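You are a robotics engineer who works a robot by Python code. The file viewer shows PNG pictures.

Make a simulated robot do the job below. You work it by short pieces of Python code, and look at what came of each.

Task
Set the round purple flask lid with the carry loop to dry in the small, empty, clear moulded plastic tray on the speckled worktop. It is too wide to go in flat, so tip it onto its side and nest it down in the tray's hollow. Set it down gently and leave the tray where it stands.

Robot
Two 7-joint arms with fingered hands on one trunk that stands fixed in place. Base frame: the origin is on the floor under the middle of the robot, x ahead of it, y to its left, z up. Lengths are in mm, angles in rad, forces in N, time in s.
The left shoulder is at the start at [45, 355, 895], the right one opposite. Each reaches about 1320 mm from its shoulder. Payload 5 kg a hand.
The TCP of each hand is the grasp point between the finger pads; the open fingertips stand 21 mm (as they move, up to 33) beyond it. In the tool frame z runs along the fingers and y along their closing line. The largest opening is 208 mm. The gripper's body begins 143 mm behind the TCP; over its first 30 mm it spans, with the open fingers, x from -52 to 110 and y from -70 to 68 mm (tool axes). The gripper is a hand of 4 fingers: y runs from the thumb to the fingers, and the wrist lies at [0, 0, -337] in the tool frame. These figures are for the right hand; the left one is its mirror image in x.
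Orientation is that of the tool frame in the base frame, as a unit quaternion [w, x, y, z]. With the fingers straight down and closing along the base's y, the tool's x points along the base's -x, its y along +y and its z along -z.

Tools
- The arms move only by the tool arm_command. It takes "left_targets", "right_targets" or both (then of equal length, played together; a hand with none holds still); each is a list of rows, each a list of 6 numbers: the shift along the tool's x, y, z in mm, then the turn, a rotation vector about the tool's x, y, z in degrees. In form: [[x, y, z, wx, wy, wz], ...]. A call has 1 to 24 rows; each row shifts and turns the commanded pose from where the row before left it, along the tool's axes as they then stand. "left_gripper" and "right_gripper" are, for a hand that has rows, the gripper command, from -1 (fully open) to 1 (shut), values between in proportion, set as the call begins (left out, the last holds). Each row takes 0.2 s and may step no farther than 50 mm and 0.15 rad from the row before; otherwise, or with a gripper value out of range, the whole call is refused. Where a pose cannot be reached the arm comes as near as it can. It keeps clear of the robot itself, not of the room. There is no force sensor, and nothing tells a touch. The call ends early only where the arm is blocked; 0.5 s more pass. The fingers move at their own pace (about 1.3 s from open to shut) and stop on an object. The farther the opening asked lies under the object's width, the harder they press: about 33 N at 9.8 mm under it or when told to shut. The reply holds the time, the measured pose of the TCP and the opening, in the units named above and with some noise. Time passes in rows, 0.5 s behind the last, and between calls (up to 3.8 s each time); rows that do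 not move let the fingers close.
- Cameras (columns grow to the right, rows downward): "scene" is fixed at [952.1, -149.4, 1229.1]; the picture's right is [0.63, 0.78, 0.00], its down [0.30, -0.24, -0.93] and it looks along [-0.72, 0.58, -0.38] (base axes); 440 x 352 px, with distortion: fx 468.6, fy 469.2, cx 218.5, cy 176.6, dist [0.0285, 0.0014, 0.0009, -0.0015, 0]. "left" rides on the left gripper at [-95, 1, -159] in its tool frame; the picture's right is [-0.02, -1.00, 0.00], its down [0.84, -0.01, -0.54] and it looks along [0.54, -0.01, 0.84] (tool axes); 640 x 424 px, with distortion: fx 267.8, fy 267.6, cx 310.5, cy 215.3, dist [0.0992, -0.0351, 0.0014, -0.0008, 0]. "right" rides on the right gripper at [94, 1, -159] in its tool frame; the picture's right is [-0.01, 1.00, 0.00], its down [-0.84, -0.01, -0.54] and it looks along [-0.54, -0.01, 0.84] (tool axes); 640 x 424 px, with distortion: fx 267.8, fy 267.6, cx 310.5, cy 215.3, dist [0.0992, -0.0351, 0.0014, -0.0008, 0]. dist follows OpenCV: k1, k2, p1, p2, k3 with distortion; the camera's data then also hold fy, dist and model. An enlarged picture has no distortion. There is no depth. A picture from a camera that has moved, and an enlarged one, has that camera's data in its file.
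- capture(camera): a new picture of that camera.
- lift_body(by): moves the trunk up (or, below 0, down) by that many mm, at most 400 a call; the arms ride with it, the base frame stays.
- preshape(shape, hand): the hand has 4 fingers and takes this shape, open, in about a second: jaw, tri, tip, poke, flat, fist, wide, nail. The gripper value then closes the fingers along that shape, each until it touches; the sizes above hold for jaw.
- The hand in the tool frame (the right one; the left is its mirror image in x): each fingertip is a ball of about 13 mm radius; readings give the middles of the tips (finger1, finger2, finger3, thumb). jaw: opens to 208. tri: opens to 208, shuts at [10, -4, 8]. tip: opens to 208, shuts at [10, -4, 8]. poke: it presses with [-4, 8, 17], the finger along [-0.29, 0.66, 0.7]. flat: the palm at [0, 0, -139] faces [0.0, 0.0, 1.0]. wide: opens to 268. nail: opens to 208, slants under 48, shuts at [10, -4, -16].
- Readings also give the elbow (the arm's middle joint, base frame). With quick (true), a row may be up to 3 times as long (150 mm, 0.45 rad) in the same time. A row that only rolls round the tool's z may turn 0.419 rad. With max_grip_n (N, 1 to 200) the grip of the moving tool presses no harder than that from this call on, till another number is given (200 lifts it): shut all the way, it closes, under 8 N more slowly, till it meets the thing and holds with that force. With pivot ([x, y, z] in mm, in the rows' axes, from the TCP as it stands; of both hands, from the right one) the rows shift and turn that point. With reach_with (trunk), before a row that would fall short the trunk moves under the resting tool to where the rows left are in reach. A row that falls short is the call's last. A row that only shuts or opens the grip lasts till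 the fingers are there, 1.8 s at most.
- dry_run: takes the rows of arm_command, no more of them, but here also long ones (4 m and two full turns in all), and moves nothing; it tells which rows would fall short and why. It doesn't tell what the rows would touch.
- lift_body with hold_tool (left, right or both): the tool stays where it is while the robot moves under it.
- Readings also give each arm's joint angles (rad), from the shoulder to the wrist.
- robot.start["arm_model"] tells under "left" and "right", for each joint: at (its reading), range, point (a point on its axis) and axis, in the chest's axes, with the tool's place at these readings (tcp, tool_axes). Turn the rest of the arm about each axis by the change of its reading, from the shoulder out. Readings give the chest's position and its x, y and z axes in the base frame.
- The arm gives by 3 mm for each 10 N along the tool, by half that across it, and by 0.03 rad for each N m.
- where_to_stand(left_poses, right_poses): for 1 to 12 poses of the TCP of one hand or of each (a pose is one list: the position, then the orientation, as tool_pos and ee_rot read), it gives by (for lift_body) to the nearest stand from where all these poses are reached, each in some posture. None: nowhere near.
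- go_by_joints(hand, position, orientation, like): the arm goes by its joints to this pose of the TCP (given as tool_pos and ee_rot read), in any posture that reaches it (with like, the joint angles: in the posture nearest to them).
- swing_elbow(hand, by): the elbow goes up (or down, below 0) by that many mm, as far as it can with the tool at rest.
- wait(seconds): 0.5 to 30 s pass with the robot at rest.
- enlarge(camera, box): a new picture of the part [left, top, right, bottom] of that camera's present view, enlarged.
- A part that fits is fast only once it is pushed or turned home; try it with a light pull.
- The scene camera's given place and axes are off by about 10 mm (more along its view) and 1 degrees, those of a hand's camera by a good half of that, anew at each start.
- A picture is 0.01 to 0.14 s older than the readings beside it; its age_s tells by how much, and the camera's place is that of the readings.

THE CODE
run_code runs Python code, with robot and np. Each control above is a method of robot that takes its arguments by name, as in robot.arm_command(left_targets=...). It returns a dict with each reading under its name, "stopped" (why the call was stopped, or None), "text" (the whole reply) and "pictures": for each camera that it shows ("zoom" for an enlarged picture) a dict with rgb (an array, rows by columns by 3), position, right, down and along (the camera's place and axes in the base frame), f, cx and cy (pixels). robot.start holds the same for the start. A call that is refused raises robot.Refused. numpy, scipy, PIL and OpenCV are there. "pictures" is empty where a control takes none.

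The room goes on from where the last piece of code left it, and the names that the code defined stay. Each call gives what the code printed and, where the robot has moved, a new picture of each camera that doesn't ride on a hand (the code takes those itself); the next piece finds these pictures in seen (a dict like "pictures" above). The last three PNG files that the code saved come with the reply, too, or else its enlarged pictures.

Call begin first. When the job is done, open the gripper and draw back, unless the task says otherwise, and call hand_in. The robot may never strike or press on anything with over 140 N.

Request:
begin()

```text
The code runs in /workdir/runs/start0.
t: 0.0
left_tool_pos: [415.5, 838.3, 1003.7]
left_ee_rot: [0.0, -0.335, 0.942, 0.0]
left_width: 207.8
left_shape: jaw
left_fingertips: [[-28.6, 116.6, 8.4], [29.4, 116.8, 8.3], [28.6, -117.1, 7.8], [-29.4, -116.5, 8.3]]
left_joint angles: [0.469, 2.135, -0.04, 1.548, -1.021, 1.92, -0.929]
left_elbow: [-19.0, 786.8, 1163.0]
right_tool_pos: [548.7, 157.2, 1102.6]
right_ee_rot: [0.001, -0.337, 0.942, 0.0]
right_width: 207.8
right_shape: jaw
right_fingertips: [[29.7, 115.9, 7.9], [-28.2, 115.8, 8.9], [-28.7, -116.0, 8.8], [28.7, -117.0, 7.7]]
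right_joint angles: [2.367, -0.155, -1.335, 0.97, -1.016, 2.011, 2.222]
right_elbow: [423.4, -239.6, 1221.4]
trunk travel left (down, up): [-275.0, 346.0]
chest position: [24.4, 0.3, 896.5]
chest axes: [[0.9951, 0.0, -0.0992], [0.0, 1.0, 0.0], [0.0992, 0.0, 0.9951]]
at 0 s; pictures: scene
```

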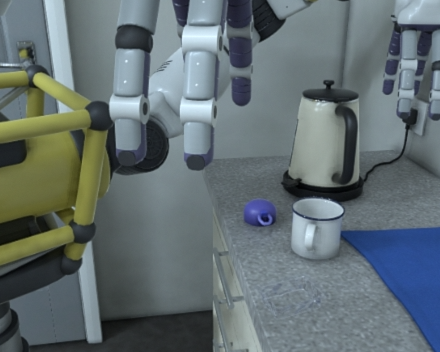

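```python
from PIL import Image
import cv2, json
def save(pic,name):
    Image.fromarray(np.asarray(pic['rgb']).astype(np.uint8)).save(name)
print(robot.start.keys())
print(robot.start['arm_model'])
for c in ['left','right']:
    r=robot.capture(camera=c)
    p=r['pictures'][c]
    save(p,c+'.png')
    print({k:v for k,v in p.items() if k!='rgb'})
print(r['text'])
print({k:v for k,v in robot.start['pictures']['scene'].items() if k!='rgb'})
```

```text
dict_keys(['stopped', 'text', 't', 'left_tool_pos', 'left_ee_rot', 'left_width', 'left_shape', 'left_fingertips', 'left_joint angles', 'left_elbow', 'right_tool_pos', 'right_ee_rot', 'right_width', 'right_shape', 'right_fingertips', 'right_joint angles', 'right_elbow', 'trunk travel left (down, up)', 'chest position', 'chest axes', 'pictures', 'arm_model'])
{'left': {'at': [0.46984, 2.13489, -0.03997, 1.54776, -1.02119, 1.91951, -0.92764], 'range': [[-1.15192, 2.96706], [-0.40143, 2.56563], [-2.56563, 2.56563], [0.03491, 2.51327], [-2.86234, 2.86234], [-2.00713, 2.00713], [-3.00197, 3.00197]], 'point': [[20.0, 268.6, 0.0], [20.0, 355.3, 0.0], [-17.0, 484.5, 72.9], [-69.7, 786.8, 258.6], [56.1, 824.3, 341.2], [344.1, 837.4, 479.8], [349.6, 837.4, 425.0]], 'axis': [[0.0, -1.0, 0.0], [0.8916, 0.0, 0.4528], [0.2421, -0.8451, -0.4767], [0.3467, 0.5342, -0.771], [-0.9004, -0.0409, -0.4332], [-0.0431, 0.9991, -0.0046], [-0.0993, 0.0002, 0.9951]], 'slides': [False, False, False, False, False, False, False], 'tcp': [377.6, 837.3, 144.3], 'tool_axes': [[-0.7697, -0.6338, -0.0767], [-0.6307, 0.7735, -0.0631], [0.0993, -0.0002, -0.9951]]}, 'right': {'at': [2.36684, -0.15464, -1.33518, 0.97058, -1.01648, 2.00992, 2.22146], 'range': [[-1.15192, 2.96706], [-0.40143, 2.56563], [-2.56563, 2.56563], [0.03491, 2.51327], [-2.86234, 2.86234],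 [-2.00713, 2.00713], [-3.00197, 3.00197]], 'point': [[20.0, -268.6, 0.0], [20.0, -355.3, 0.0], [125.7, -331.8, 107.9], [362.2, -241.1, 361.9], [414.1, -124.1, 449.4], [467.4, 157.3, 591.8], [472.8, 157.4, 537.0]], 'axis': [[0.0, -1.0, 0.0], [0.7145, 0.0, -0.6996], [0.6913, 0.154, 0.706], [-0.6697, -0.2306, 0.706], [0.1664, 0.8798, 0.4452], [-0.9679, 0.232, -0.0967], [0.0998, 0.0014, -0.995]], 'slides': [False, False, False, False, False, False, False], 'tcp': [501.0, 157.8, 256.3], 'tool_axes': [[-0.7698, -0.6335, -0.0781], [-0.6304, 0.7738, -0.0622], [0.0998, 0.0014, -0.995]]}}
{'position': array([ 487.7,  898.5, 1162. ]), 'right': array([ 6.449e-01, -7.643e-01, -4.000e-04]), 'down': array([-0.6442, -0.5439,  0.5376]), 'along': array([-0.4111, -0.3465, -0.8432]), 'f': 267.8, 'cx': 310.5, 'cy': 215.3, 'fy': 267.6, 'dist': array([ 0.0992, -0.0351,  0.0014, -0.0008,  0.    ]), 'model': 'radial', 'age_s': 0.029}
{'position': array([ 476.3,  100. , 1260.6]), 'right': array([-0.6226,  0.7825,  0.001 ]), 'down': array([0.6598, 0.5242, 0.5384]), 'along': array([ 0.4208,  0.3359, -0.8427]), 'f': 267.8, 'cx': 310.5, 'cy': 215.3, 'fy': 267.6, 'dist': array([ 0.0992, -0.0351,  0.0014, -0.0008,  0.    ]), 'model': 'radial', 'age_s': 0.038}
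taken
{'position': array([ 952.1, -149.4, 1229.1]), 'right': array([0.6258, 0.78  , 0.    ]), 'down': array([ 0.2956, -0.2371, -0.9254]), 'along': array([-0.7219,  0.5791, -0.3789]), 'f': 468.6, 'cx': 218.5, 'cy': 176.6, 'fy': 469.2, 'dist': array([ 0.0285,  0.0014,  0.0009, -0.0015,  0.    ]), 'model': 'radial', 'age_s': 0.111}
at 0 s; pictures: left.png, right.png
```

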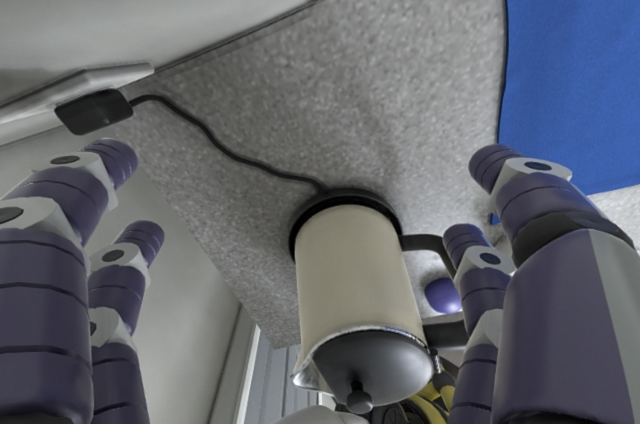

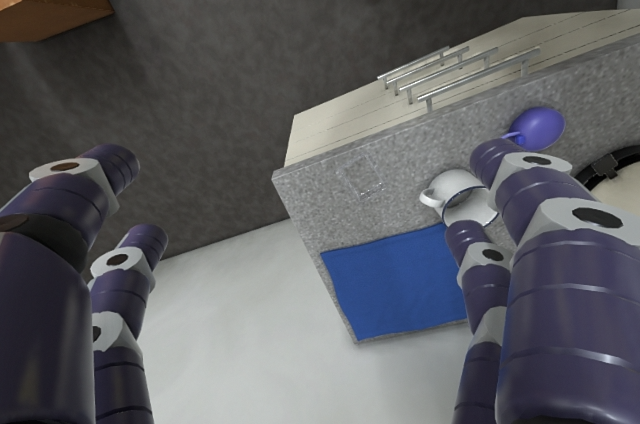

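```python
r=robot.enlarge(camera='right',box=[320,130,420,220]); z1=r['pictures']['zoom']; save(z1,'a.png'); print({k:v for k,v in z1.items() if k!='rgb'}, z1['rgb'].shape)
r=robot.enlarge(camera='scene',box=[250,255,370,350]); z2=r['pictures']['zoom']; save(z2,'b.png'); print({k:v for k,v in z2.items() if k!='rgb'}, z2['rgb'].shape)
r=robot.enlarge(camera='scene',box=[225,180,300,240]); z3=r['pictures']['zoom']; save(z3,'c.png'); print({k:v for k,v in z3.items() if k!='rgb'}, z3['rgb'].shape)
```

```text
{'position': array([ 476.3,  100. , 1260.6]), 'right': array([-0.6226,  0.7825,  0.001 ]), 'down': array([0.6598, 0.5242, 0.5384]), 'along': array([ 0.4208,  0.3359, -0.8427]), 'f': 1265.5, 'cx': 42.6, 'cy': 400.1, 'age_s': 0.038} (422, 640, 3)
{'position': array([ 952.1, -149.4, 1229.1]), 'right': array([0.6258, 0.78  , 0.    ]), 'down': array([ 0.2956, -0.2371, -0.9254]), 'along': array([-0.7219,  0.5791, -0.3789]), 'f': 1723.3, 'cx': -115.8, 'cy': -285.1, 'age_s': 0.111} (351, 440, 3)
{'position': array([ 952.1, -149.4, 1229.1]), 'right': array([0.6258, 0.78  , 0.    ]), 'down': array([ 0.2956, -0.2371, -0.9254]), 'along': array([-0.7219,  0.5791, -0.3789]), 'f': 2743.5, 'cx': -37.8, 'cy': -19.9, 'age_s': 0.111} (351, 440, 3)
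at 0 s; pictures: a.png, b.png, c.png
```

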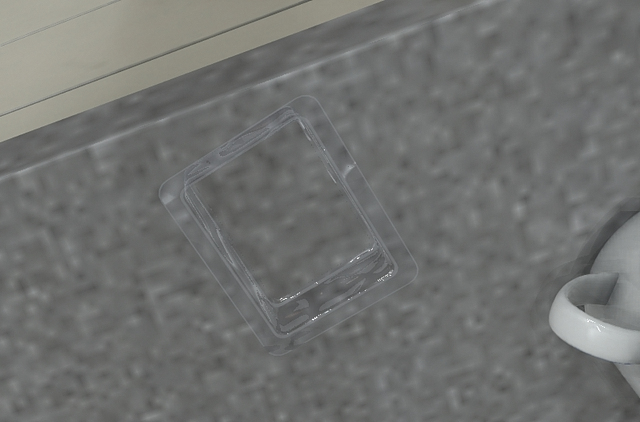

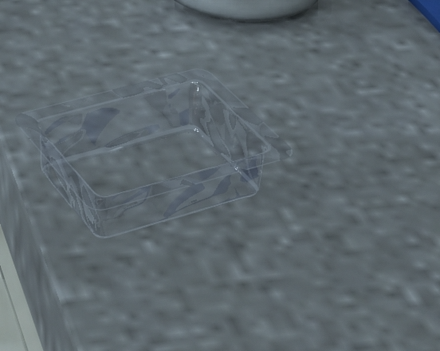

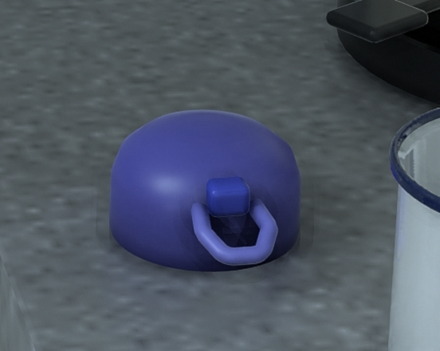

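```python
from scipy.spatial.transform import Rotation as Rot
np.set_printoptions(precision=3,suppress=True,linewidth=160)
def ray(p,uv):
    u,v=uv
    f=p['f']; fy=p.get('fy',f)
    if 'dist' in p and p['dist'] is not None:
        K=np.array([[f,0,p['cx']],[0,fy,p['cy']],[0,0,1.]])
        x,y=cv2.undistortPoints(np.array([[[u,v]]],float),K,np.array(p['dist'],float))[0,0]
    else:
        x=(u-p['cx'])/f; y=(v-p['cy'])/fy
    d=x*np.array(p['right'])+y*np.array(p['down'])+np.array(p['along'])
    return np.array(p['position'],float), d/np.linalg.norm(d)
def onz(p,uv,z):
    o,d=ray(p,uv); return o+d*(z-o[2])/d[2]
def tri(*obs):
    A=np.zeros((3,3));b=np.zeros(3);rs=[]
    for p,uv in obs:
        o,d=ray(p,uv);M=np.eye(3)-np.outer(d,d);A+=M;b+=M@o;rs.append((o,M))
    X=np.linalg.solve(A,b)
    return X,[round(float(np.linalg.norm(M@(X-o))),2) for o,M in rs]
def proj(p,X):
    X=np.atleast_2d(X)-np.array(p['position'])
    c=np.stack([X@np.array(p['right']),X@np.array(p['down']),X@np.array(p['along'])],1)
    f=p['f']; fy=p.get('fy',f)
    if 'dist' in p and p['dist'] is not None:
        K=np.array([[f,0,p['cx']],[0,fy,p['cy']],[0,0,1.]])
        return cv2.projectPoints(c,np.zeros(3),np.zeros(3),K,np.array(p['dist'],float))[0][:,0]
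    return np.stack([p['cx']+f*c[:,0]/c[:,2],p['cy']+fy*c[:,1]/c[:,2]],1)
print(tri((z1,(305,92)),(z2,(18,115))))
print(tri((z1,(420,272)),(z2,(195,70))))
print(tri((z1,(275,358)),(z2,(297,150))))
print(tri((z1,(160,190)),(z2,(85,207))))
R0=robot.capture(camera='right')['pictures']['right']; L0=robot.capture(camera='left')['pictures']['left']
S0=robot.start['pictures']['scene']
print(tri((R0,(539,128)),(S0,(259,212)),(L0,(445,296))))
```

```text
(array([533.127, 262.986, 817.394]), [5.91, 5.91])
(array([555.406, 346.325, 817.676]), [8.14, 8.14])
(array([618.956, 331.188, 819.028]), [5.81, 5.81])
(array([592.262, 244.746, 818.505]), [8.12, 8.12])
(array([344.42 , 450.418, 810.63 ]), [8.59, 8.32, 2.42])
at 0 s; pictures: none, as the robot has not moved
```

```python
print('knob',tri((L0,(359,402)),(S0,(328,82))))
print('mug rim',tri((R0,(470,208)),(S0,(318,208))))
for nm,uv in [('kettle base L',(283,185)),('kettle base front',(322,201)),('kettle base R',(363,187)),('mug base',(316,252)),('table corner',(205,160)),('edge',(213,250)),('edge2',(262,350))]:
    print(nm,onz(S0,uv,797))
for nm,uv in [('corner',(272,176)),('edge',(640,45)),('far corner',(357,345))]:
    print(nm,onz(R0,uv,797))
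state={}
def upd(r):
    for k,v in r.items():
        if k not in('pictures','text'): state[k]=v
    return r
upd(robot.start)
def q2R(q): return Rot.from_quat([q[1],q[2],q[3],q[0]]).as_matrix()
def R2q(R):
    q=Rot.from_matrix(R).as_quat(); return [float(q[3]),float(q[0]),float(q[1]),float(q[2])]
def pose(h): return np.array(state[h+'_tool_pos'],float), q2R(state[h+'_ee_rot'])
def mkrows(p0,R0_,p1,R1,step=40,astep=0.12,n=None):
    rv=Rot.from_matrix(R0_.T@R1).as_rotvec()
    if n is None: n=int(max(1,np.ceil(np.linalg.norm(p1-p0)/step),np.ceil(np.linalg.norm(rv)/astep)))
    rows=[];R=R0_.copy();dR=Rot.from_rotvec(rv/n).as_matrix()
    for i in range(n):
        rows.append([float(a) for a in list(R.T@((p1-p0)/n))+list(np.degrees(rv/n))]);R=R@dR
    return rows
def show(h):
    p,R=pose(h)
    print(h,'p',p,'x',R[:,0],'y',R[:,1],'z',R[:,2],'w',state[h+'_width'],'\n  q',state[h+'_joint angles'],'elbow',state[h+'_elbow'],'chest',state['chest position'],'t',state['t'])
def move(h,p1,R1=None,step=40,astep=0.12,grip=None,quiet=False,**kw):
    p0,R0_=pose(h)
    if R1 is None: R1=R0_
    rows=mkrows(p0,R0_,np.array(p1,float),R1,step,astep)
    while rows:
        a={h+'_targets':rows[:24]}; rows=rows[24:]
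        if grip is not None: a[h+'_gripper']=grip
        r=upd(robot.arm_command(**a,**kw))
        if r['stopped']: print('STOPPED',r['stopped']); break
    if not quiet: show(h)
    return r
def dry(h,wps):
    p0,R0_=pose(h); rows=[]
    for p1,R1 in wps:
        rows+=mkrows(p0,R0_,np.array(p1,float),R1,n=max(1,24//len(wps)//2)); p0,R0_=np.array(p1,float),R1
    r=robot.dry_run(**{h+'_targets':rows}); print(r['text']); return r
def Rdown(yaw_deg):
    # tool z down, tool x pointing at azimuth yaw
    a=np.radians(yaw_deg); x=np.array([np.cos(a),np.sin(a),0]); z=np.array([0,0,-1.]); return np.stack([x,np.cross(z,x),z],1)
def rotax(ax,deg): 
    ax=np.array(ax,float); return Rot.from_rotvec(ax/np.linalg.norm(ax)*np.radians(deg)).as_matrix()
show('left');show('right')
```

```text
knob (array([ 299.376,  679.764, 1034.081]), [2.74, 2.74])
mug rim (array([493.472, 442.834, 875.579]), [4.45, 4.45])
kettle base L [263.193 596.058 797.   ]
kettle base front [376.817 598.511 797.   ]
kettle base R [386.482 731.55  797.   ]
mug base [505.969 426.817 797.   ]
table corner [ 15.424 555.895 797.   ]
edge [388.325 290.489 797.   ]
edge2 [618.539 189.526 797.   ]
corner [684.237 174.022 797.   ]
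edge [199.121 469.035 797.   ]
far corner [970.933 665.234 797.   ]
left p [ 415.5  838.3 1003.7] x [-0.775 -0.631 -0.   ] y [-0.631  0.775  0.   ] z [ 0.  0. -1.] w 207.8 
  q [0.469, 2.135, -0.04, 1.548, -1.021, 1.92, -0.929] elbow [-19.0, 786.8, 1163.0] chest [24.4, 0.3, 896.5] t 0.0
right p [ 548.7  157.2 1102.6] x [-0.773 -0.634 -0.002] y [-0.634  0.773 -0.001] z [ 0.002  0.001 -1.   ] w 207.8 
  q [2.367, -0.155, -1.335, 0.97, -1.016, 2.011, 2.222] elbow [423.4, -239.6, 1221.4] chest [24.4, 0.3, 896.5] t 0.0
at 0 s; pictures: none, as the robot has not moved
```

```python
def Rt(yaw,tilt):
    # tool x toward azimuth yaw; tilt>0: the wrist leans toward +x (camera side goes under)
    R=Rdown(yaw); return R@rotax([0,1,0],-tilt)
print(Rt(165,45))
dry('right',[((560,290,960),Rdown(165))])
dry('right',[((560,290,1000),Rdown(165)),((345,450,950),Rt(155,-40)),((345,450,815),Rt(155,-40))])
dry('right',[((560,290,1000),Rdown(165)),((575,296,900),Rt(165,50)),((575,296,835),Rt(165,50))])
print(robot.where_to_stand(right_poses=[[345,450,815]+R2q(Rt(155,-40)),[575,296,835]+R2q(Rt(165,50))])['text'])
```

```text
[[-0.683  0.259  0.683]
 [ 0.183  0.966 -0.183]
 [-0.707  0.    -0.707]]
right hand would fall short: row 5, 6, 7, 8, 9, 10, 11, 12 (row 5: the arm would meet the robot's body; short by 9.0 mm and 0.035 rad; no clear posture reaches the last pose from here; it does with the tool turned by [0.227, 0.122, 0.0] rad about the base axes; with reach_with the robot looks for a place from which the rows are in reach)
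right fingertips at the last pose, as now bent (base frame): [[562.0, 410.0, 951.0], [618.0, 395.0, 951.0], [558.0, 171.0, 951.0], [502.0, 185.0, 952.0]]
right hand would fall short: row 2, 3, 4, 5, 6, 7, 8, 9, 10, 11, 12 (row 2: the arm would meet the robot's body; short by 31.0 mm and 0.175 rad; no clear posture reaches the last pose from here; it does with the tool turned by [0.419, 0.209, -0.244] rad about the base axes; with reach_with the robot looks for a place from which the rows are in reach)
right fingertips at the last pose, as now bent (base frame): [[369.0, 568.0, 827.0], [409.0, 549.0, 790.0], [311.0, 339.0, 790.0], [271.0, 357.0, 828.0]]
right hand would fall short: row 2, 3, 4, 5, 6, 7, 8, 9, 10, 11, 12 (row 2: the arm would meet the robot's body; short by 31.0 mm and 0.175 rad; no clear posture reaches the last pose from here; it does with the tool turned by [0.332, 0.297, 0.279] rad about the base axes; with reach_with the robot looks for a place from which the rows are in reach)
right fingertips at the last pose, as now bent (base frame): [[594.0, 412.0, 807.0], [630.0, 402.0, 852.0], [569.0, 178.0, 852.0], [532.0, 187.0, 808.0]]
by: None
at 0 s; pictures: scene
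```

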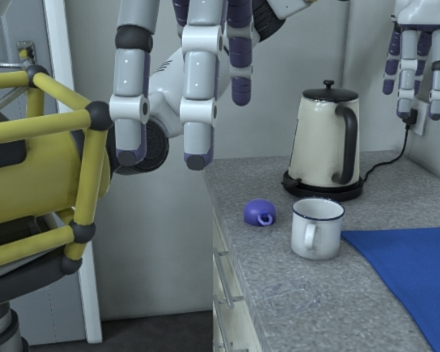

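```python
def wts(h,ps):
    r=robot.where_to_stand(**{h+'_poses':[[float(a) for a in p]+R2q(R) for p,R in ps]}); return r.get('by',r['text'])
for yaw in [165,-15]:
    s=1 if yaw==165 else -1
    for tl in [0,20,30,45,60,70]:
        print('left yaw',yaw,'tilt',tl,'grasp',wts('left',[((345,450,815),Rt(yaw-10,-s*tl))]),'place(-u side)',wts('left',[((575,296,835),Rt(yaw,s*tl))]),'place(+u side)',wts('left',[((575,296,835),Rt(yaw,-s*tl))]),
          '| right place(-u)',wts('right',[((575,296,835),Rt(yaw,s*tl))]),'place(+u)',wts('right',[((575,296,835),Rt(yaw,-s*tl))]))
```

```text
left yaw 165 tilt 0 grasp 0.0 place(-u side) 0.0 place(+u side) 0.0 | right place(-u) None place(+u) None
left yaw 165 tilt 20 grasp 0.0 place(-u side) 0.0 place(+u side) 0.0 | right place(-u) None place(+u) None
left yaw 165 tilt 30 grasp 0.0 place(-u side) 0.0 place(+u side) 0.0 | right place(-u) None place(+u) None
left yaw 165 tilt 45 grasp 0.0 place(-u side) -100.0 place(+u side) 0.0 | right place(-u) None place(+u) None
left yaw 165 tilt 60 grasp 0.0 place(-u side) None place(+u side) 200.0 | right place(-u) None place(+u) None
left yaw 165 tilt 70 grasp 100.0 place(-u side) None place(+u side) None | right place(-u) None place(+u) None
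left yaw -15 tilt 0 grasp 0.0 place(-u side) 0.0 place(+u side) 0.0 | right place(-u) None place(+u) None
left yaw -15 tilt 20 grasp 0.0 place(-u side) 0.0 place(+u side) 0.0 | right place(-u) None place(+u) None
left yaw -15 tilt 30 grasp 0.0 place(-u side) 0.0 place(+u side) 0.0 | right place(-u) None place(+u) None
left yaw -15 tilt 45 grasp 0.0 place(-u side) -100.0 place(+u side) 0.0 | right place(-u) None place(+u) None
left yaw -15 tilt 60 grasp 0.0 place(-u side) None place(+u side) 200.0 | right place(-u) None place(+u) None
left yaw -15 tilt 70 grasp 100.0 place(-u side) None place(+u side) None | right place(-u) None place(+u) None
at 0 s; pictures: scene
```

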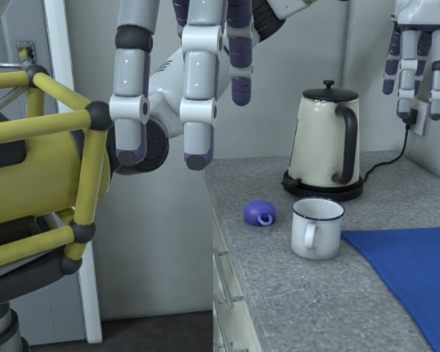

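```python
pr,Rr=pose('right'); pl,Rl=pose('left')
dry('right',[((560,-80,1080),Rr)])
dry('left',[((430,815,1110),Rl),((520,600,1110),Rl),((480,420,1080),Rdown(-90)),((420,400,1000),Rdown(-25))])
```

```text
every row is in reach
right fingertips at the last pose, as now bent (base frame): [[464.0, -8.0, 1071.0], [509.0, 29.0, 1071.0], [656.0, -151.0, 1070.0], [612.0, -188.0, 1071.0]]
every row is in reach
left fingertips at the last pose, as now bent (base frame): [[346.0, 305.0, 992.0], [398.0, 281.0, 992.0], [496.0, 493.0, 992.0], [444.0, 517.0, 992.0]]
at 0 s; pictures: scene
```

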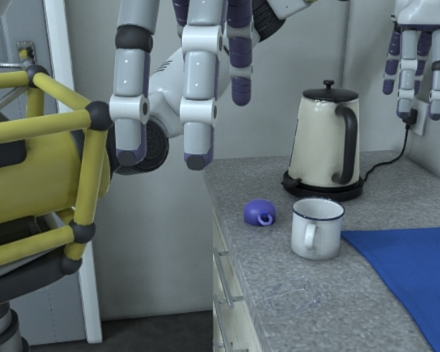

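```python
move('right',(560,-80,1080),Rr)
move('left',(430,815,1110),Rl)
move('left',(520,600,1110),Rl)
L1=robot.capture(camera='left')['pictures']['left']; save(L1,'left.png')
```

```text
right p [ 558.6  -79.9 1079. ] x [-0.774 -0.633 -0.005] y [-0.633  0.774  0.002] z [ 0.002  0.005 -1.   ] w 207.8 
  q [2.484, 0.339, -1.6, 1.457, -0.813, 1.866, 2.114] elbow [383.4, -488.3, 1251.4] chest [24.5, 0.3, 896.1] t 1.9
left p [ 431.3  814.4 1110.1] x [-0.775 -0.631  0.002] y [-0.631  0.775  0.001] z [-0.002 -0.001 -1.   ] w 207.9 
  q [0.297, 2.347, 0.021, 1.339, -0.841, 1.943, -1.045] elbow [9.9, 718.6, 1252.4] chest [24.6, 0.2, 896.4] t 3.0
left p [ 518.3  597.7 1112.1] x [-0.775 -0.631 -0.003] y [-0.631  0.775  0.016] z [-0.007  0.014 -1.   ] w 207.9 
  q [0.106, 2.466, 0.319, 1.504, -0.672, 1.836, -0.679] elbow [76.6, 665.1, 1301.7] chest [24.2, 0.4, 896.7] t 4.7
at 5 s; pictures: scene, left.png
```

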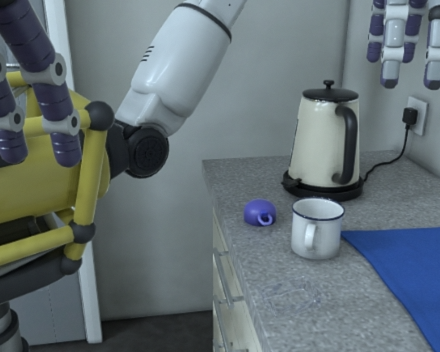

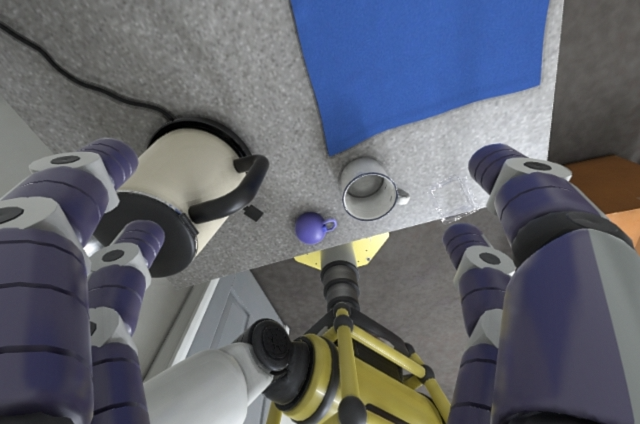

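```python
def zoom(cam,box,name):
    r=robot.enlarge(camera=cam,box=[int(round(b)) for b in box]); z=r['pictures']['zoom']; save(z,name); return z
def zoom_at(cam,X,half,name,aspect=640/424):
    p=robot.capture(camera=cam)['pictures'][cam]; u,v=proj(p,X)[0]
    H,W=p['rgb'].shape[:2]; aspect=W/H
    hh=half/aspect
    u=np.clip(u,half,W-half); v=np.clip(v,hh,H-hh)
    return zoom(cam,[u-half,v-hh,u+half,v+hh],name)
zl1=zoom_at('left',(345,450,815),53,'a.png')
zt1=zoom_at('left',(575,296,810),53,'b.png')
move('left',(480,420,1080),Rdown(-90))
L2=robot.capture(camera='left')['pictures']['left']; save(L2,'left.png')
```

```text
left p [ 481.1  422.6 1082. ] x [ 0.006 -1.     0.01 ] y [-1.    -0.006 -0.01 ] z [ 0.01 -0.01 -1.  ] w 207.9 
  q [0.058, 2.436, 0.627, 1.761, -0.592, 1.752, 0.614] elbow [89.8, 669.7, 1294.0] chest [24.6, 0.3, 896.3] t 6.9
at 7 s; pictures: scene, a.png, b.png, left.png
```

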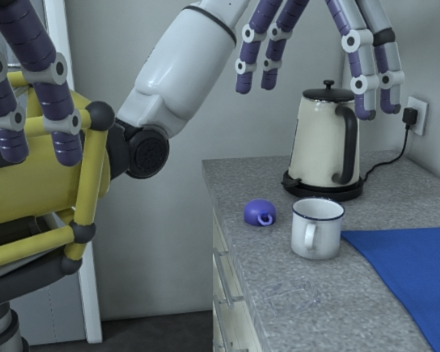

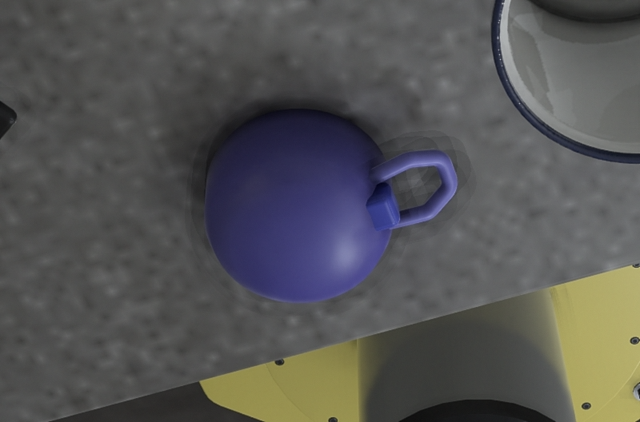

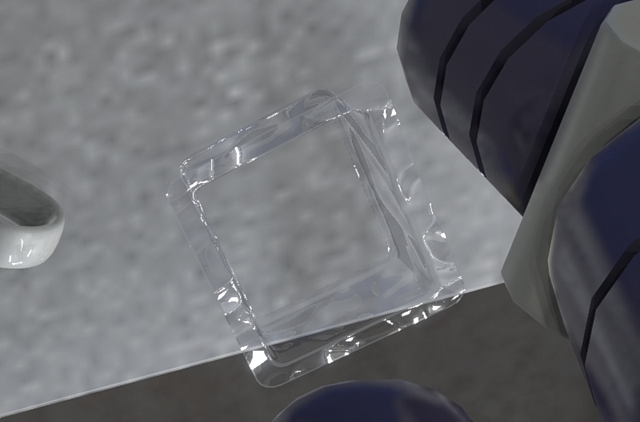

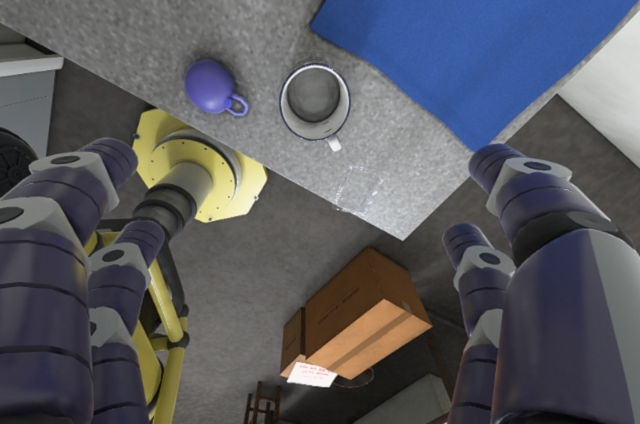

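```python
zl2=zoom_at('left',(345,450,815),53,'a.png')
zt2=zoom_at('left',(575,296,810),53,'b.png')
move('left',(520,330,1040),Rdown(-40))
move('left',(640,280,930),Rdown(-15))
L3=robot.capture(camera='left')['pictures']['left']
zt3=zoom_at('left',(575,296,810),90,'c.png')
```

```text
left p [ 517.5  329.3 1038.6] x [ 0.766 -0.643  0.001] y [-0.643 -0.766  0.002] z [-0.001 -0.002 -1.   ] w 207.9 
  q [-0.152, 2.489, 0.836, 1.78, -0.621, 1.674, 1.658] elbow [174.1, 643.1, 1296.8] chest [24.3, 0.5, 896.6] t 8.9
left p [640.3 278.8 932. ] x [ 0.966 -0.26  -0.008] y [-0.26  -0.966  0.003] z [-0.008 -0.001 -1.   ] w 207.9 
  q [-0.538, 2.531, 1.037, 1.684, -0.838, 1.595, 2.178] elbow [318.7, 620.6, 1234.7] chest [23.9, 0.2, 896.6] t 10.3
at 10 s; pictures: scene, a.png, b.png, c.png
```

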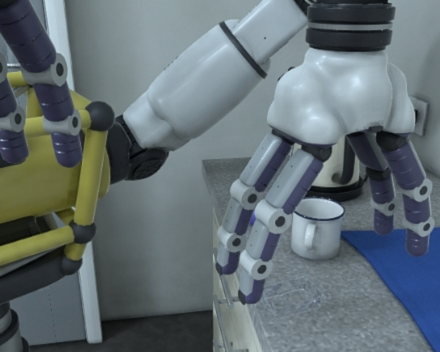

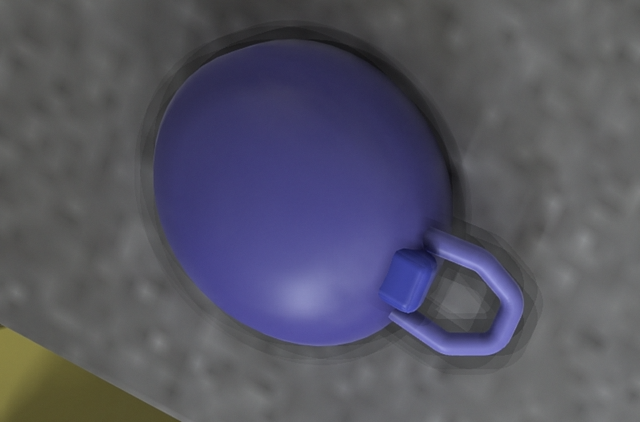

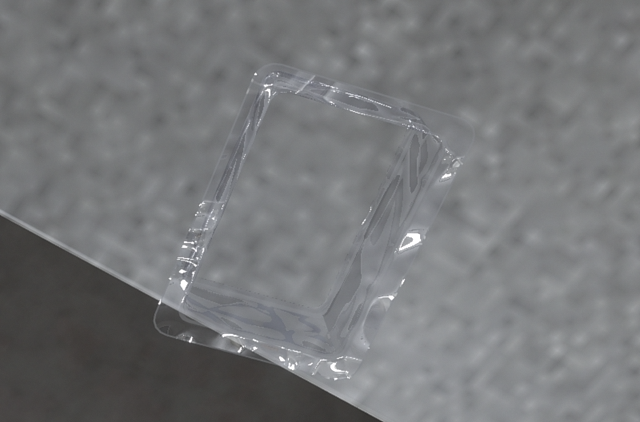

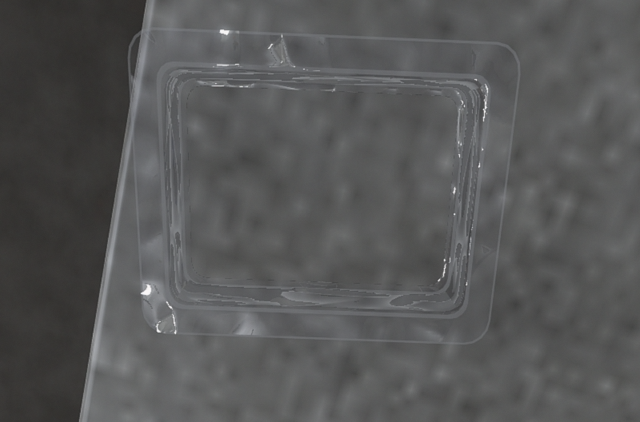

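```python
C={'A':[(zt3,(127,28)),(zt2,(149,332)),(zt1,(262,393))],
   'B':[(zt3,(523,43)),(zt2,(258,58)),(zt1,(163,188))],
   'C':[(zt3,(487,346)),(zt2,(480,115)),(zt1,(385,80))],
   'D':[(zt3,(143,333)),(zt2,(350,388)),(zt1,(470,298))]}
P={}
for k,o in C.items():
    P[k],e=tri(*o); print(k,P[k],e)
for a,b in ['AB','BC','CD','DA']:
    d=P[b]-P[a]; print(a,b,np.linalg.norm(d),np.degrees(np.arctan2(d[1],d[0])))
move('left',(500,300,930),Rdown(-15))
zt4=zoom_at('left',(575,296,810),70,'a.png')
move('left',(440,330,930),Rdown(-15))
zt5=zoom_at('left',(575,296,810),60,'b.png')
L4=robot.capture(camera='left')['pictures']['left']; save(L4,'left.png')
```

```text
A [524.975 261.92  821.921] [2.51, 1.92, 2.39]
B [550.182 349.687 822.576] [2.53, 1.81, 1.35]
C [614.136 331.903 824.045] [2.92, 2.1, 1.27]
D [589.035 243.142 823.045] [2.65, 2.2, 2.22]
A B 91.31745981757388 73.97620825075678
B C 66.39707494898548 -15.540174177345316
C D 92.24672264224402 -105.79045013254752
D A 66.76457757988939 163.66281489062064
left p [501.5 299.2 924.3] x [ 0.965 -0.262  0.012] y [-0.262 -0.965 -0.002] z [ 0.012 -0.002 -1.   ] w 207.9 
  q [-0.372, 2.358, 1.049, 2.023, -0.792, 1.573, 2.342] elbow [236.7, 689.8, 1231.0] chest [24.8, -1.8, 898.8] t 11.6
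left p [438.7 330.9 932.6] x [ 0.965 -0.262  0.008] y [-0.262 -0.965  0.003] z [ 0.007 -0.005 -1.   ] w 207.9 
  q [-0.283, 2.25, 1.059, 2.129, -0.752, 1.637, 2.379] elbow [191.2, 728.5, 1208.4] chest [25.0, -0.2, 896.8] t 12.5
at 13 s; pictures: scene, a.png, b.png, left.png
```

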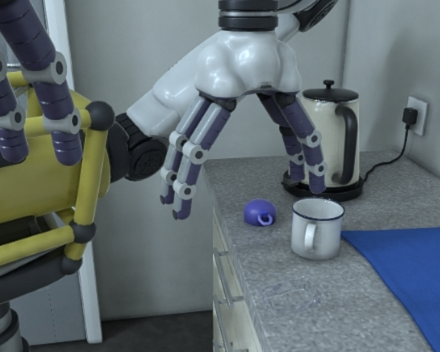

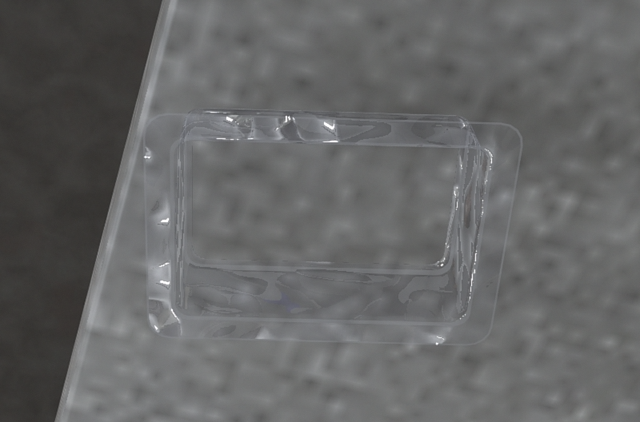

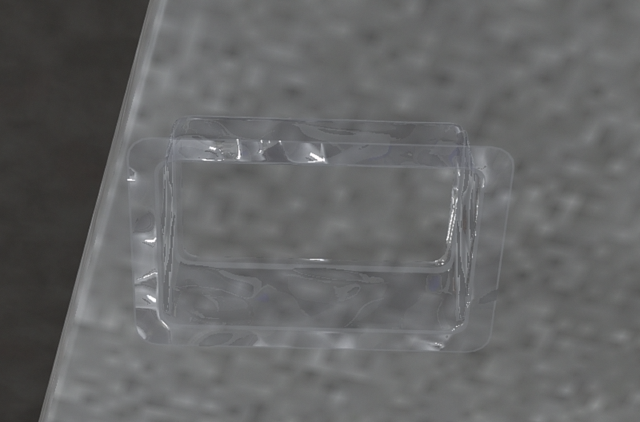

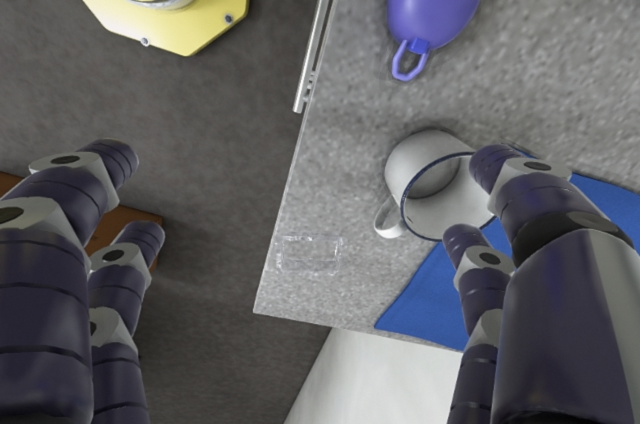

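```python
move('left',(430,320,980),Rdown(-15))
r=upd(robot.preshape(shape='tip',hand='left')); print(r['text'])
def grip(h,g,n=3,**kw):
    r=upd(robot.arm_command(**{h+'_targets':[[0]*6]*n,h+'_gripper':g},**kw)); print('w',r[h+'_width'],r[h+'_fingertips'],r['stopped']); return r
grip('left',0.0); grip('left',0.2); grip('left',0.4)
save(robot.capture(camera='left')['pictures']['left'],'left.png')
z=zoom('scene',[120,20,370,220],'a.png')
```

```text
left p [429.2 319.5 981.8] x [ 0.965 -0.262 -0.01 ] y [-0.262 -0.965 -0.001] z [-0.01   0.003 -1.   ] w 207.9 
  q [-0.253, 2.306, 1.089, 2.046, -0.677, 1.7, 2.372] elbow [186.4, 710.9, 1231.4] chest [26.1, 0.1, 897.5] t 13.4
t: 14.3
left_tool_pos: [429.3, 319.6, 981.3]
left_ee_rot: [-0.001, 0.991, -0.132, -0.006]
left_width: 207.9
left_shape: tip
left_fingertips: [[-28.6, 116.6, 8.4], [29.0, 116.9, 8.0], [29.3, -116.9, 7.4], [-29.4, -116.5, 8.3]]
left_joint angles: [-0.255, 2.304, 1.089, 2.046, -0.677, 1.7, 2.37]
left_elbow: [185.9, 710.3, 1232.2]
right_tool_pos: [558.9, -79.9, 1079.7]
right_ee_rot: [0.0, -0.337, 0.941, 0.0]
right_width: 207.8
right_shape: jaw
right_fingertips: [[29.7, 115.9, 7.9], [-28.2, 115.8, 8.9], [-28.7, -115.5, 9.3], [28.7, -117.0, 7.7]]
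right_joint angles: [2.482, 0.335, -1.602, 1.457, -0.815, 1.868, 2.114]
right_elbow: [383.0, -487.0, 1251.9]
trunk travel left (down, up): [-275.0, 346.0]
chest position: [26.1, 0.0, 897.4]
chest axes: [[0.9951, 0.0, -0.0984], [0.0, 1.0, 0.0], [0.0984, 0.0, 0.9951]]
w 103.1 [[-28.4, 63.6, 8.7], [29.4, 64.4, 8.6], [29.2, -63.2, 7.6], [-29.4, -65.2, 8.1]] None
w 83.0 [[-29.6, 53.7, 7.8], [29.0, 53.7, 8.4], [29.1, -55.0, 9.5], [-28.6, -53.9, 8.0]] None
w 61.4 [[-29.4, 43.9, 9.1], [29.3, 44.1, 8.3], [29.7, -43.2, 7.8], [-28.4, -44.2, 7.5]] None
at 20 s; pictures: scene, left.png, a.png
```

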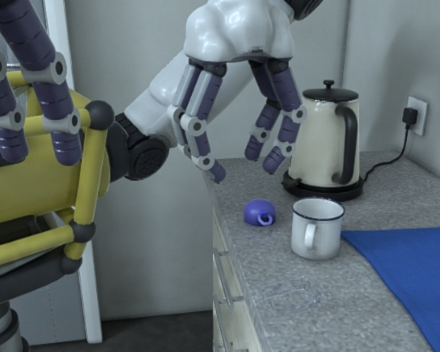

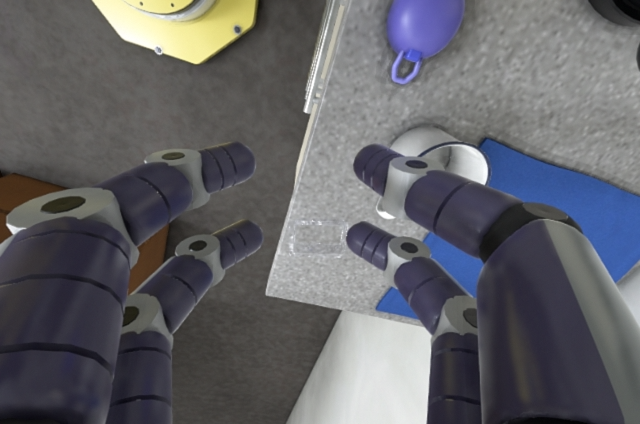

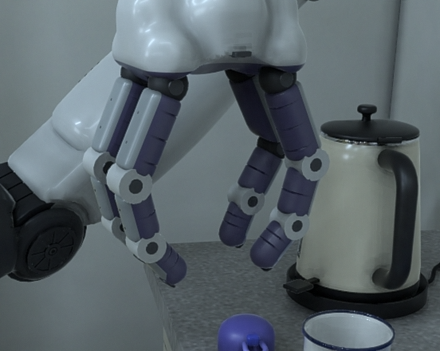

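```python
for g in [0.6,0.75,0.9,1.0]: grip('left',g,1)
p1=robot.capture(camera='left')['pictures']['left']; save(p1,'a.png')
for sh in ['tri','nail']:
    r=upd(robot.preshape(shape=sh,hand='left')); print(sh,r['left_fingertips'])
    for g in [0.2,0.4,0.6,0.75,0.9,1.0]: grip('left',g,1)
    save(robot.capture(camera='left')['pictures']['left'],sh+'.png')
```

```text
w 41.4 [[-28.5, 33.1, 8.0], [29.2, 32.5, 7.8], [28.5, -32.8, 8.5], [-29.4, -32.9, 8.1]] None
w 24.5 [[-28.6, 17.4, 5.5], [29.1, 18.4, 6.0], [27.9, -18.4, 6.3], [-29.0, -22.4, 7.1]] None
w 10.8 [[-29.3, 17.6, 8.8], [28.9, 17.2, 7.9], [29.3, -16.0, 8.2], [-28.8, -16.6, 8.1]] None
w 0.0 [[-29.2, 10.8, 8.5], [28.9, 9.6, 8.1], [29.4, -12.7, 7.7], [-28.9, -11.1, 7.5]] None
tri [[-28.7, 111.5, 11.5], [28.6, 111.3, 11.0], [29.0, -105.7, 12.5], [-28.8, -110.7, 10.8]]
w 82.8 [[-28.9, 53.1, 8.6], [28.9, 54.0, 8.0], [28.6, -54.4, 8.0], [-29.0, -54.7, 9.5]] None
w 61.4 [[-29.0, 43.2, 8.6], [29.6, 42.5, 7.6], [29.4, -41.9, 7.6], [-28.4, -44.4, 8.5]] None
w 40.7 [[-29.3, 32.2, 8.7], [28.9, 31.2, 7.9], [28.4, -33.1, 8.1], [-29.1, -33.5, 9.3]] None
w 26.5 [[-28.5, 25.1, 8.3], [28.8, 25.1, 8.2], [29.6, -25.2, 8.5], [-29.1, -24.4, 8.0]] None
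w 9.4 [[-29.1, 11.6, 5.0], [29.2, 11.7, 6.1], [29.5, -10.8, 5.0], [-28.9, -12.0, 5.9]] None
w 0.0 [[-28.6, 10.7, 7.6], [29.3, 9.8, 8.1], [29.4, -9.5, 8.1], [-29.9, -9.7, 8.3]] None
nail [[-28.4, 105.4, 11.7], [28.9, 105.2, 12.2], [29.4, -105.2, 13.7], [-29.2, -114.6, 10.2]]
w 81.7 [[-28.5, 54.6, 9.7], [28.7, 53.6, 8.2], [29.2, -54.9, 9.3], [-29.4, -54.4, 9.0]] None
w 62.9 [[-29.3, 43.6, -1.1], [29.1, 42.4, -2.3], [28.7, -43.7, -1.6], [-28.7, -44.2, -1.0]] None
w 40.0 [[-29.2, 33.0, -14.8], [28.5, 33.1, -15.4], [29.0, -33.6, -15.9], [-29.3, -34.2, -16.4]] None
w 25.3 [[-29.5, 25.0, -16.4], [29.9, 25.2, -15.2], [28.6, -25.5, -16.2], [-29.0, -25.2, -16.0]] None
w 10.7 [[-28.9, 17.6, -16.5], [28.5, 17.5, -16.3], [29.4, -17.5, -15.4], [-28.8, -18.1, -16.2]] None
w 0.0 [[-28.8, 10.8, -14.9], [29.8, 10.7, -15.9], [28.6, -11.2, -15.1], [-29.2, -11.4, -15.6]] None
at 44 s; pictures: scene, a.png, tri.png, nail.png
```

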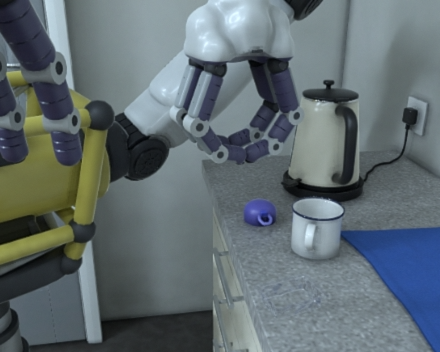

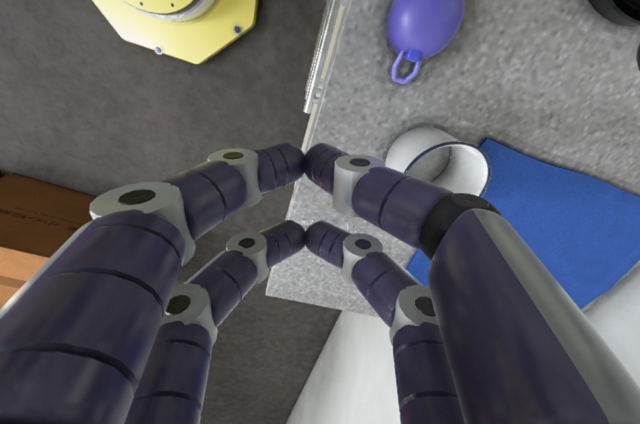

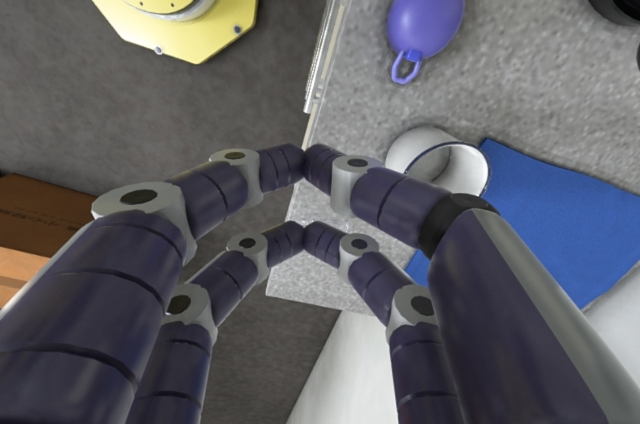

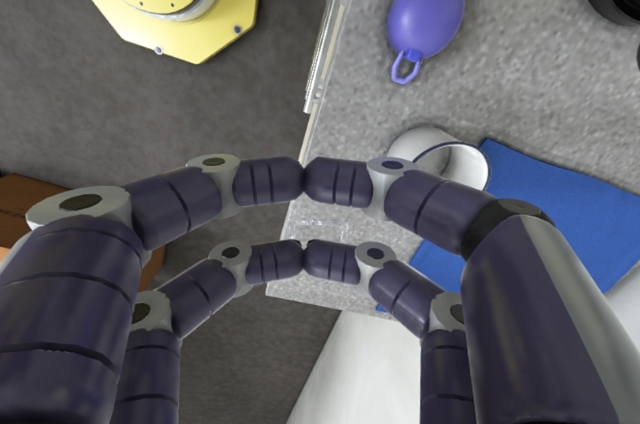

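```python
upd(robot.preshape(shape='jaw',hand='left'))
PIN=np.array([29,0,8.])
def tcp_for(P,R): return np.array(P,float)-R@PIN
for lid in [(345,450),(280,490)]:
  for phi in [-30,-45,-60,-75,-90,150,170,30,60]:
    out=[]
    for th in [60,70,75,80,88]:
        R=Rt(phi,th); P_=np.array([lid[0],lid[1],816.])+10*np.array([np.cos(np.radians(phi)),np.sin(np.radians(phi)),0])
        out.append(wts('left',[(tcp_for(P_,R),R)]))
    print(lid,phi,out)
```

```text
(345, 450) -30 [0.0, -100.0, -100.0, -100.0, -100.0]
(345, 450) -45 [0.0, -100.0, -100.0, -100.0, -100.0]
(345, 450) -60 [0.0, 0.0, 0.0, 0.0, 0.0]
(345, 450) -75 [0.0, 0.0, 0.0, 0.0, 0.0]
(345, 450) -90 [0.0, 0.0, 0.0, 0.0, 0.0]
(345, 450) 150 [-200.0, -200.0, 300.0, 300.0, 300.0]
(345, 450) 170 [None, None, None, None, 300.0]
(345, 450) 30 [0.0, 0.0, 0.0, 0.0, 100.0]
(345, 450) 60 [0.0, 0.0, 0.0, 0.0, 0.0]
(280, 490) -30 [0.0, -100.0, 0.0, -100.0, 0.0]
(280, 490) -45 [0.0, 0.0, -100.0, 0.0, 0.0]
(280, 490) -60 [0.0, 0.0, 0.0, 0.0, 0.0]
(280, 490) -75 [-100.0, -100.0, 0.0, 0.0, 0.0]
(280, 490) -90 [None, 300.0, 300.0, 200.0, 200.0]
(280, 490) 150 [-200.0, -200.0, -200.0, -200.0, -200.0]
(280, 490) 170 [-200.0, None, None, None, 300.0]
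(280, 490) 30 [0.0, 0.0, 0.0, 0.0, 100.0]
(280, 490) 60 [0.0, 0.0, 0.0, 0.0, 0.0]
at 45 s; pictures: scene
```

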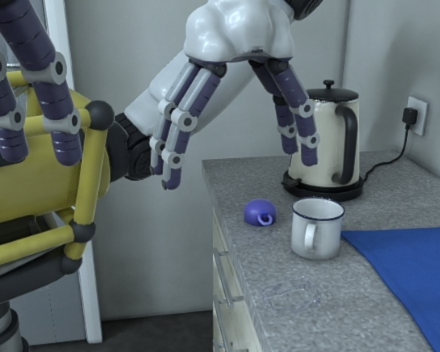

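```python
from scipy.optimize import least_squares
AM=robot.start['arm_model']
def fk(h,q,chest=None):
    m=AM[h]; R=np.eye(3); t=np.zeros(3); pts=[]
    for i in range(7):
        p=np.array(m['point'][i]); a=np.array(m['axis'][i]); a=a/np.linalg.norm(a)
        pts.append(R@p+t)
        Ri=Rot.from_rotvec(a*(q[i]-m['at'][i])).as_matrix()
        t=t+R@(p-Ri@p); R=R@Ri
    cp,cR=chest if chest is not None else (np.array(state['chest position']),np.array(state['chest axes']).T)
    T=cp+cR@(R@np.array(m['tcp'])+t); TR=cR@R@np.array(m['tool_axes']).T
    return T,TR,np.array([cp+cR@p for p in pts])
T,TR,pts=fk('left',state['left_joint angles']); print(T,pose('left')[0],'\n',TR,'\n',pts)
def ik(h,p,R,q0,chest=None,w=0.3):
    lo,hi=np.array(AM[h]['range']).T
    def f(q):
        T,TR,_=fk(h,q,chest); return np.r_[T-p,300*Rot.from_matrix(R.T@TR).as_rotvec(),w*(q-q0)]
    s=least_squares(f,np.clip(q0,lo+1e-3,hi-1e-3),bounds=(lo,hi),max_nfev=80)
    return s.x,np.linalg.norm(s.fun[:6])
rng=np.random.default_rng(0)
def sols(h,p,R,n=14,chest=None):
    lo,hi=np.array(AM[h]['range']).T; out=[]
    for i in range(n):
        q,e=ik(h,p,R,rng.uniform(lo,hi),chest,w=0.05)
        if e<2: out.append(q)
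    return out
for phi in [-60,-80]:
    R=Rt(phi,78); P_=np.array([345,450,816.]); print('phi',phi)
    for q in sols('left',tcp_for(P_,R),R,30):
        pts=fk('left',q)[2]; print(q,'elbow',pts[3].round(),'wrist',pts[5].round())
```

```text
[430.583 319.567 979.973] [429.3 319.7 981.4] 
 [[ 0.965 -0.261 -0.013]
 [-0.261 -0.965  0.003]
 [-0.014  0.    -1.   ]] 
 [[  46.002  268.6    895.432]
 [  46.002  355.3    895.432]
 [  81.444  468.898  991.424]
 [ 188.73   711.97  1232.352]
 [ 280.386  595.826 1278.865]
 [ 434.992  318.412 1317.095]
 [ 434.285  318.578 1262.027]]
phi -60
[ 0.58  -0.385 -0.243  2.22   0.719  1.918 -1.172] elbow [295. 155. 497.] wrist [511. 163. 916.]
[ 0.615 -0.265 -0.304  2.22   0.733  2.007 -1.28 ] elbow [318. 211. 488.] wrist [511. 163. 916.]
[ 2.583  0.205 -2.529  2.22   2.409 -2.007 -1.458] elbow [ 377.  438. 1275.] wrist [511. 163. 916.]
[ 0.615 -0.265 -0.305  2.22  -2.409 -2.007  1.861] elbow [318. 211. 488.] wrist [511. 163. 916.]
[ 0.576 -0.401 -0.235  2.22  -2.425 -1.907  1.983] elbow [292. 148. 498.] wrist [511. 163. 916.]
[ 0.615 -0.265 -0.304  2.22   0.733  2.007 -1.28 ] elbow [318. 211. 488.] wrist [511. 163. 916.]
[ 2.583  0.205 -2.529  2.22   2.409 -2.007 -1.458] elbow [ 377.  438. 1275.] wrist [511. 163. 916.]
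[ 0.615 -0.265 -0.304  2.22   0.733  2.007 -1.28 ] elbow [318. 211. 488.] wrist [511. 163. 916.]
[ 0.615 -0.265 -0.305  2.22  -2.409 -2.007  1.861] elbow [318. 211. 488.] wrist [511. 163. 916.]
[ 0.576 -0.401 -0.235  2.22  -2.425 -1.907  1.983] elbow [292. 148. 498.] wrist [511. 163. 916.]
[ 0.615 -0.265 -0.305  2.22  -2.409 -2.007  1.861] elbow [318. 211. 488.] wrist [511. 163. 916.]
[ 2.583  0.205 -2.529  2.22  -0.733  2.007  1.684] elbow [ 377.  438. 1275.] wrist [511. 163. 916.]
phi -80
[ 2.604  0.164 -2.372  2.4   -0.874  1.976  1.678] elbow [ 369.  413. 1287.] wrist [403. 123. 916.]
[ 0.531 -0.27  -0.516  2.4    0.872  1.934 -1.384] elbow [279. 202. 467.] wrist [403. 123. 916.]
[ 0.545 -0.245 -0.526  2.4    0.874  1.958 -1.405] elbow [287. 213. 468.] wrist [403. 123. 916.]
[ 2.665  0.097 -2.424  2.4   -0.869  1.902  1.612] elbow [ 347.  381. 1308.] wrist [403. 123. 916.]
[ 0.473 -0.37  -0.478  2.4    0.863  1.841 -1.301] elbow [248. 155. 471.] wrist [403. 123. 916.]
[ 0.456 -0.401 -0.467  2.4    0.858  1.813 -1.276] elbow [239. 141. 474.] wrist [403. 123. 916.]
[ 2.577  0.191 -2.348  2.4   -0.874  2.007  1.707] elbow [ 378.  426. 1278.] wrist [403. 123. 916.]
[ 0.577 -0.194 -0.549  2.4   -2.268 -2.007  1.691] elbow [303. 238. 469.] wrist [403. 123. 916.]
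[ 0.456 -0.401 -0.467  2.4    0.858  1.813 -1.276] elbow [239. 141. 474.] wrist [403. 123. 916.]
[ 2.577  0.191 -2.348  2.4   -0.874  2.007  1.707] elbow [ 378.  426. 1278.] wrist [403. 123. 916.]
[ 0.577 -0.194 -0.549  2.4    0.874  2.007 -1.45 ] elbow [303. 238. 469.] wrist [403. 123. 916.]
at 45 s; pictures: none, as the robot has not moved
```

```python
print('left wall/floor',onz(S0,(110,320),0),onz(S0,(205,312),0))
chests={0:(np.array(state['chest position']),np.array(state['chest axes']).T)}
r=upd(robot.lift_body(by=150)); show('left'); print(r['chest axes'],r['trunk travel left (down, up)'])
chests[150]=(np.array(state['chest position']),np.array(state['chest axes']).T)
r=upd(robot.lift_body(by=150)); show('left'); print(r['chest axes'],r['trunk travel left (down, up)'])
chests[300]=(np.array(state['chest position']),np.array(state['chest axes']).T)
L5=robot.capture(camera='left')['pictures']['left']; save(L5,'left.png')
```

```text
left wall/floor [-492.956  460.592    0.   ] [-295.46   781.538    0.   ]
left p [ 432.6  318.5 1128.6] x [ 0.967 -0.256 -0.012] y [-0.256 -0.967 -0.002] z [-0.011  0.006 -1.   ] w 207.5 
  q [-0.016, 2.56, 0.599, 2.012, -0.49, 1.478, 2.039] elbow [72.0, 616.4, 1484.7] chest [5.1, 0.3, 1045.6] t 47.6
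[[0.9998, 0.0, -0.0187], [0.0, 1.0, -0.0001], [0.0187, 0.0001, 0.9998]] [-425.0, 196.0]
left p [ 431.3  320.3 1278.8] x [ 0.967 -0.256 -0.012] y [-0.256 -0.967 -0.002] z [-0.011  0.006 -1.   ] w 207.5 
  q [-0.044, 2.56, 0.602, 2.002, -0.496, 1.482, 2.037] elbow [71.6, 616.4, 1631.9] chest [0.0, -0.3, 1196.0] t 50.0
[[1.0, 0.0, -0.0009], [0.0, 1.0, -0.0001], [0.0009, 0.0001, 1.0]] [-575.0, 46.0]
at 50 s; pictures: scene, left.png
```

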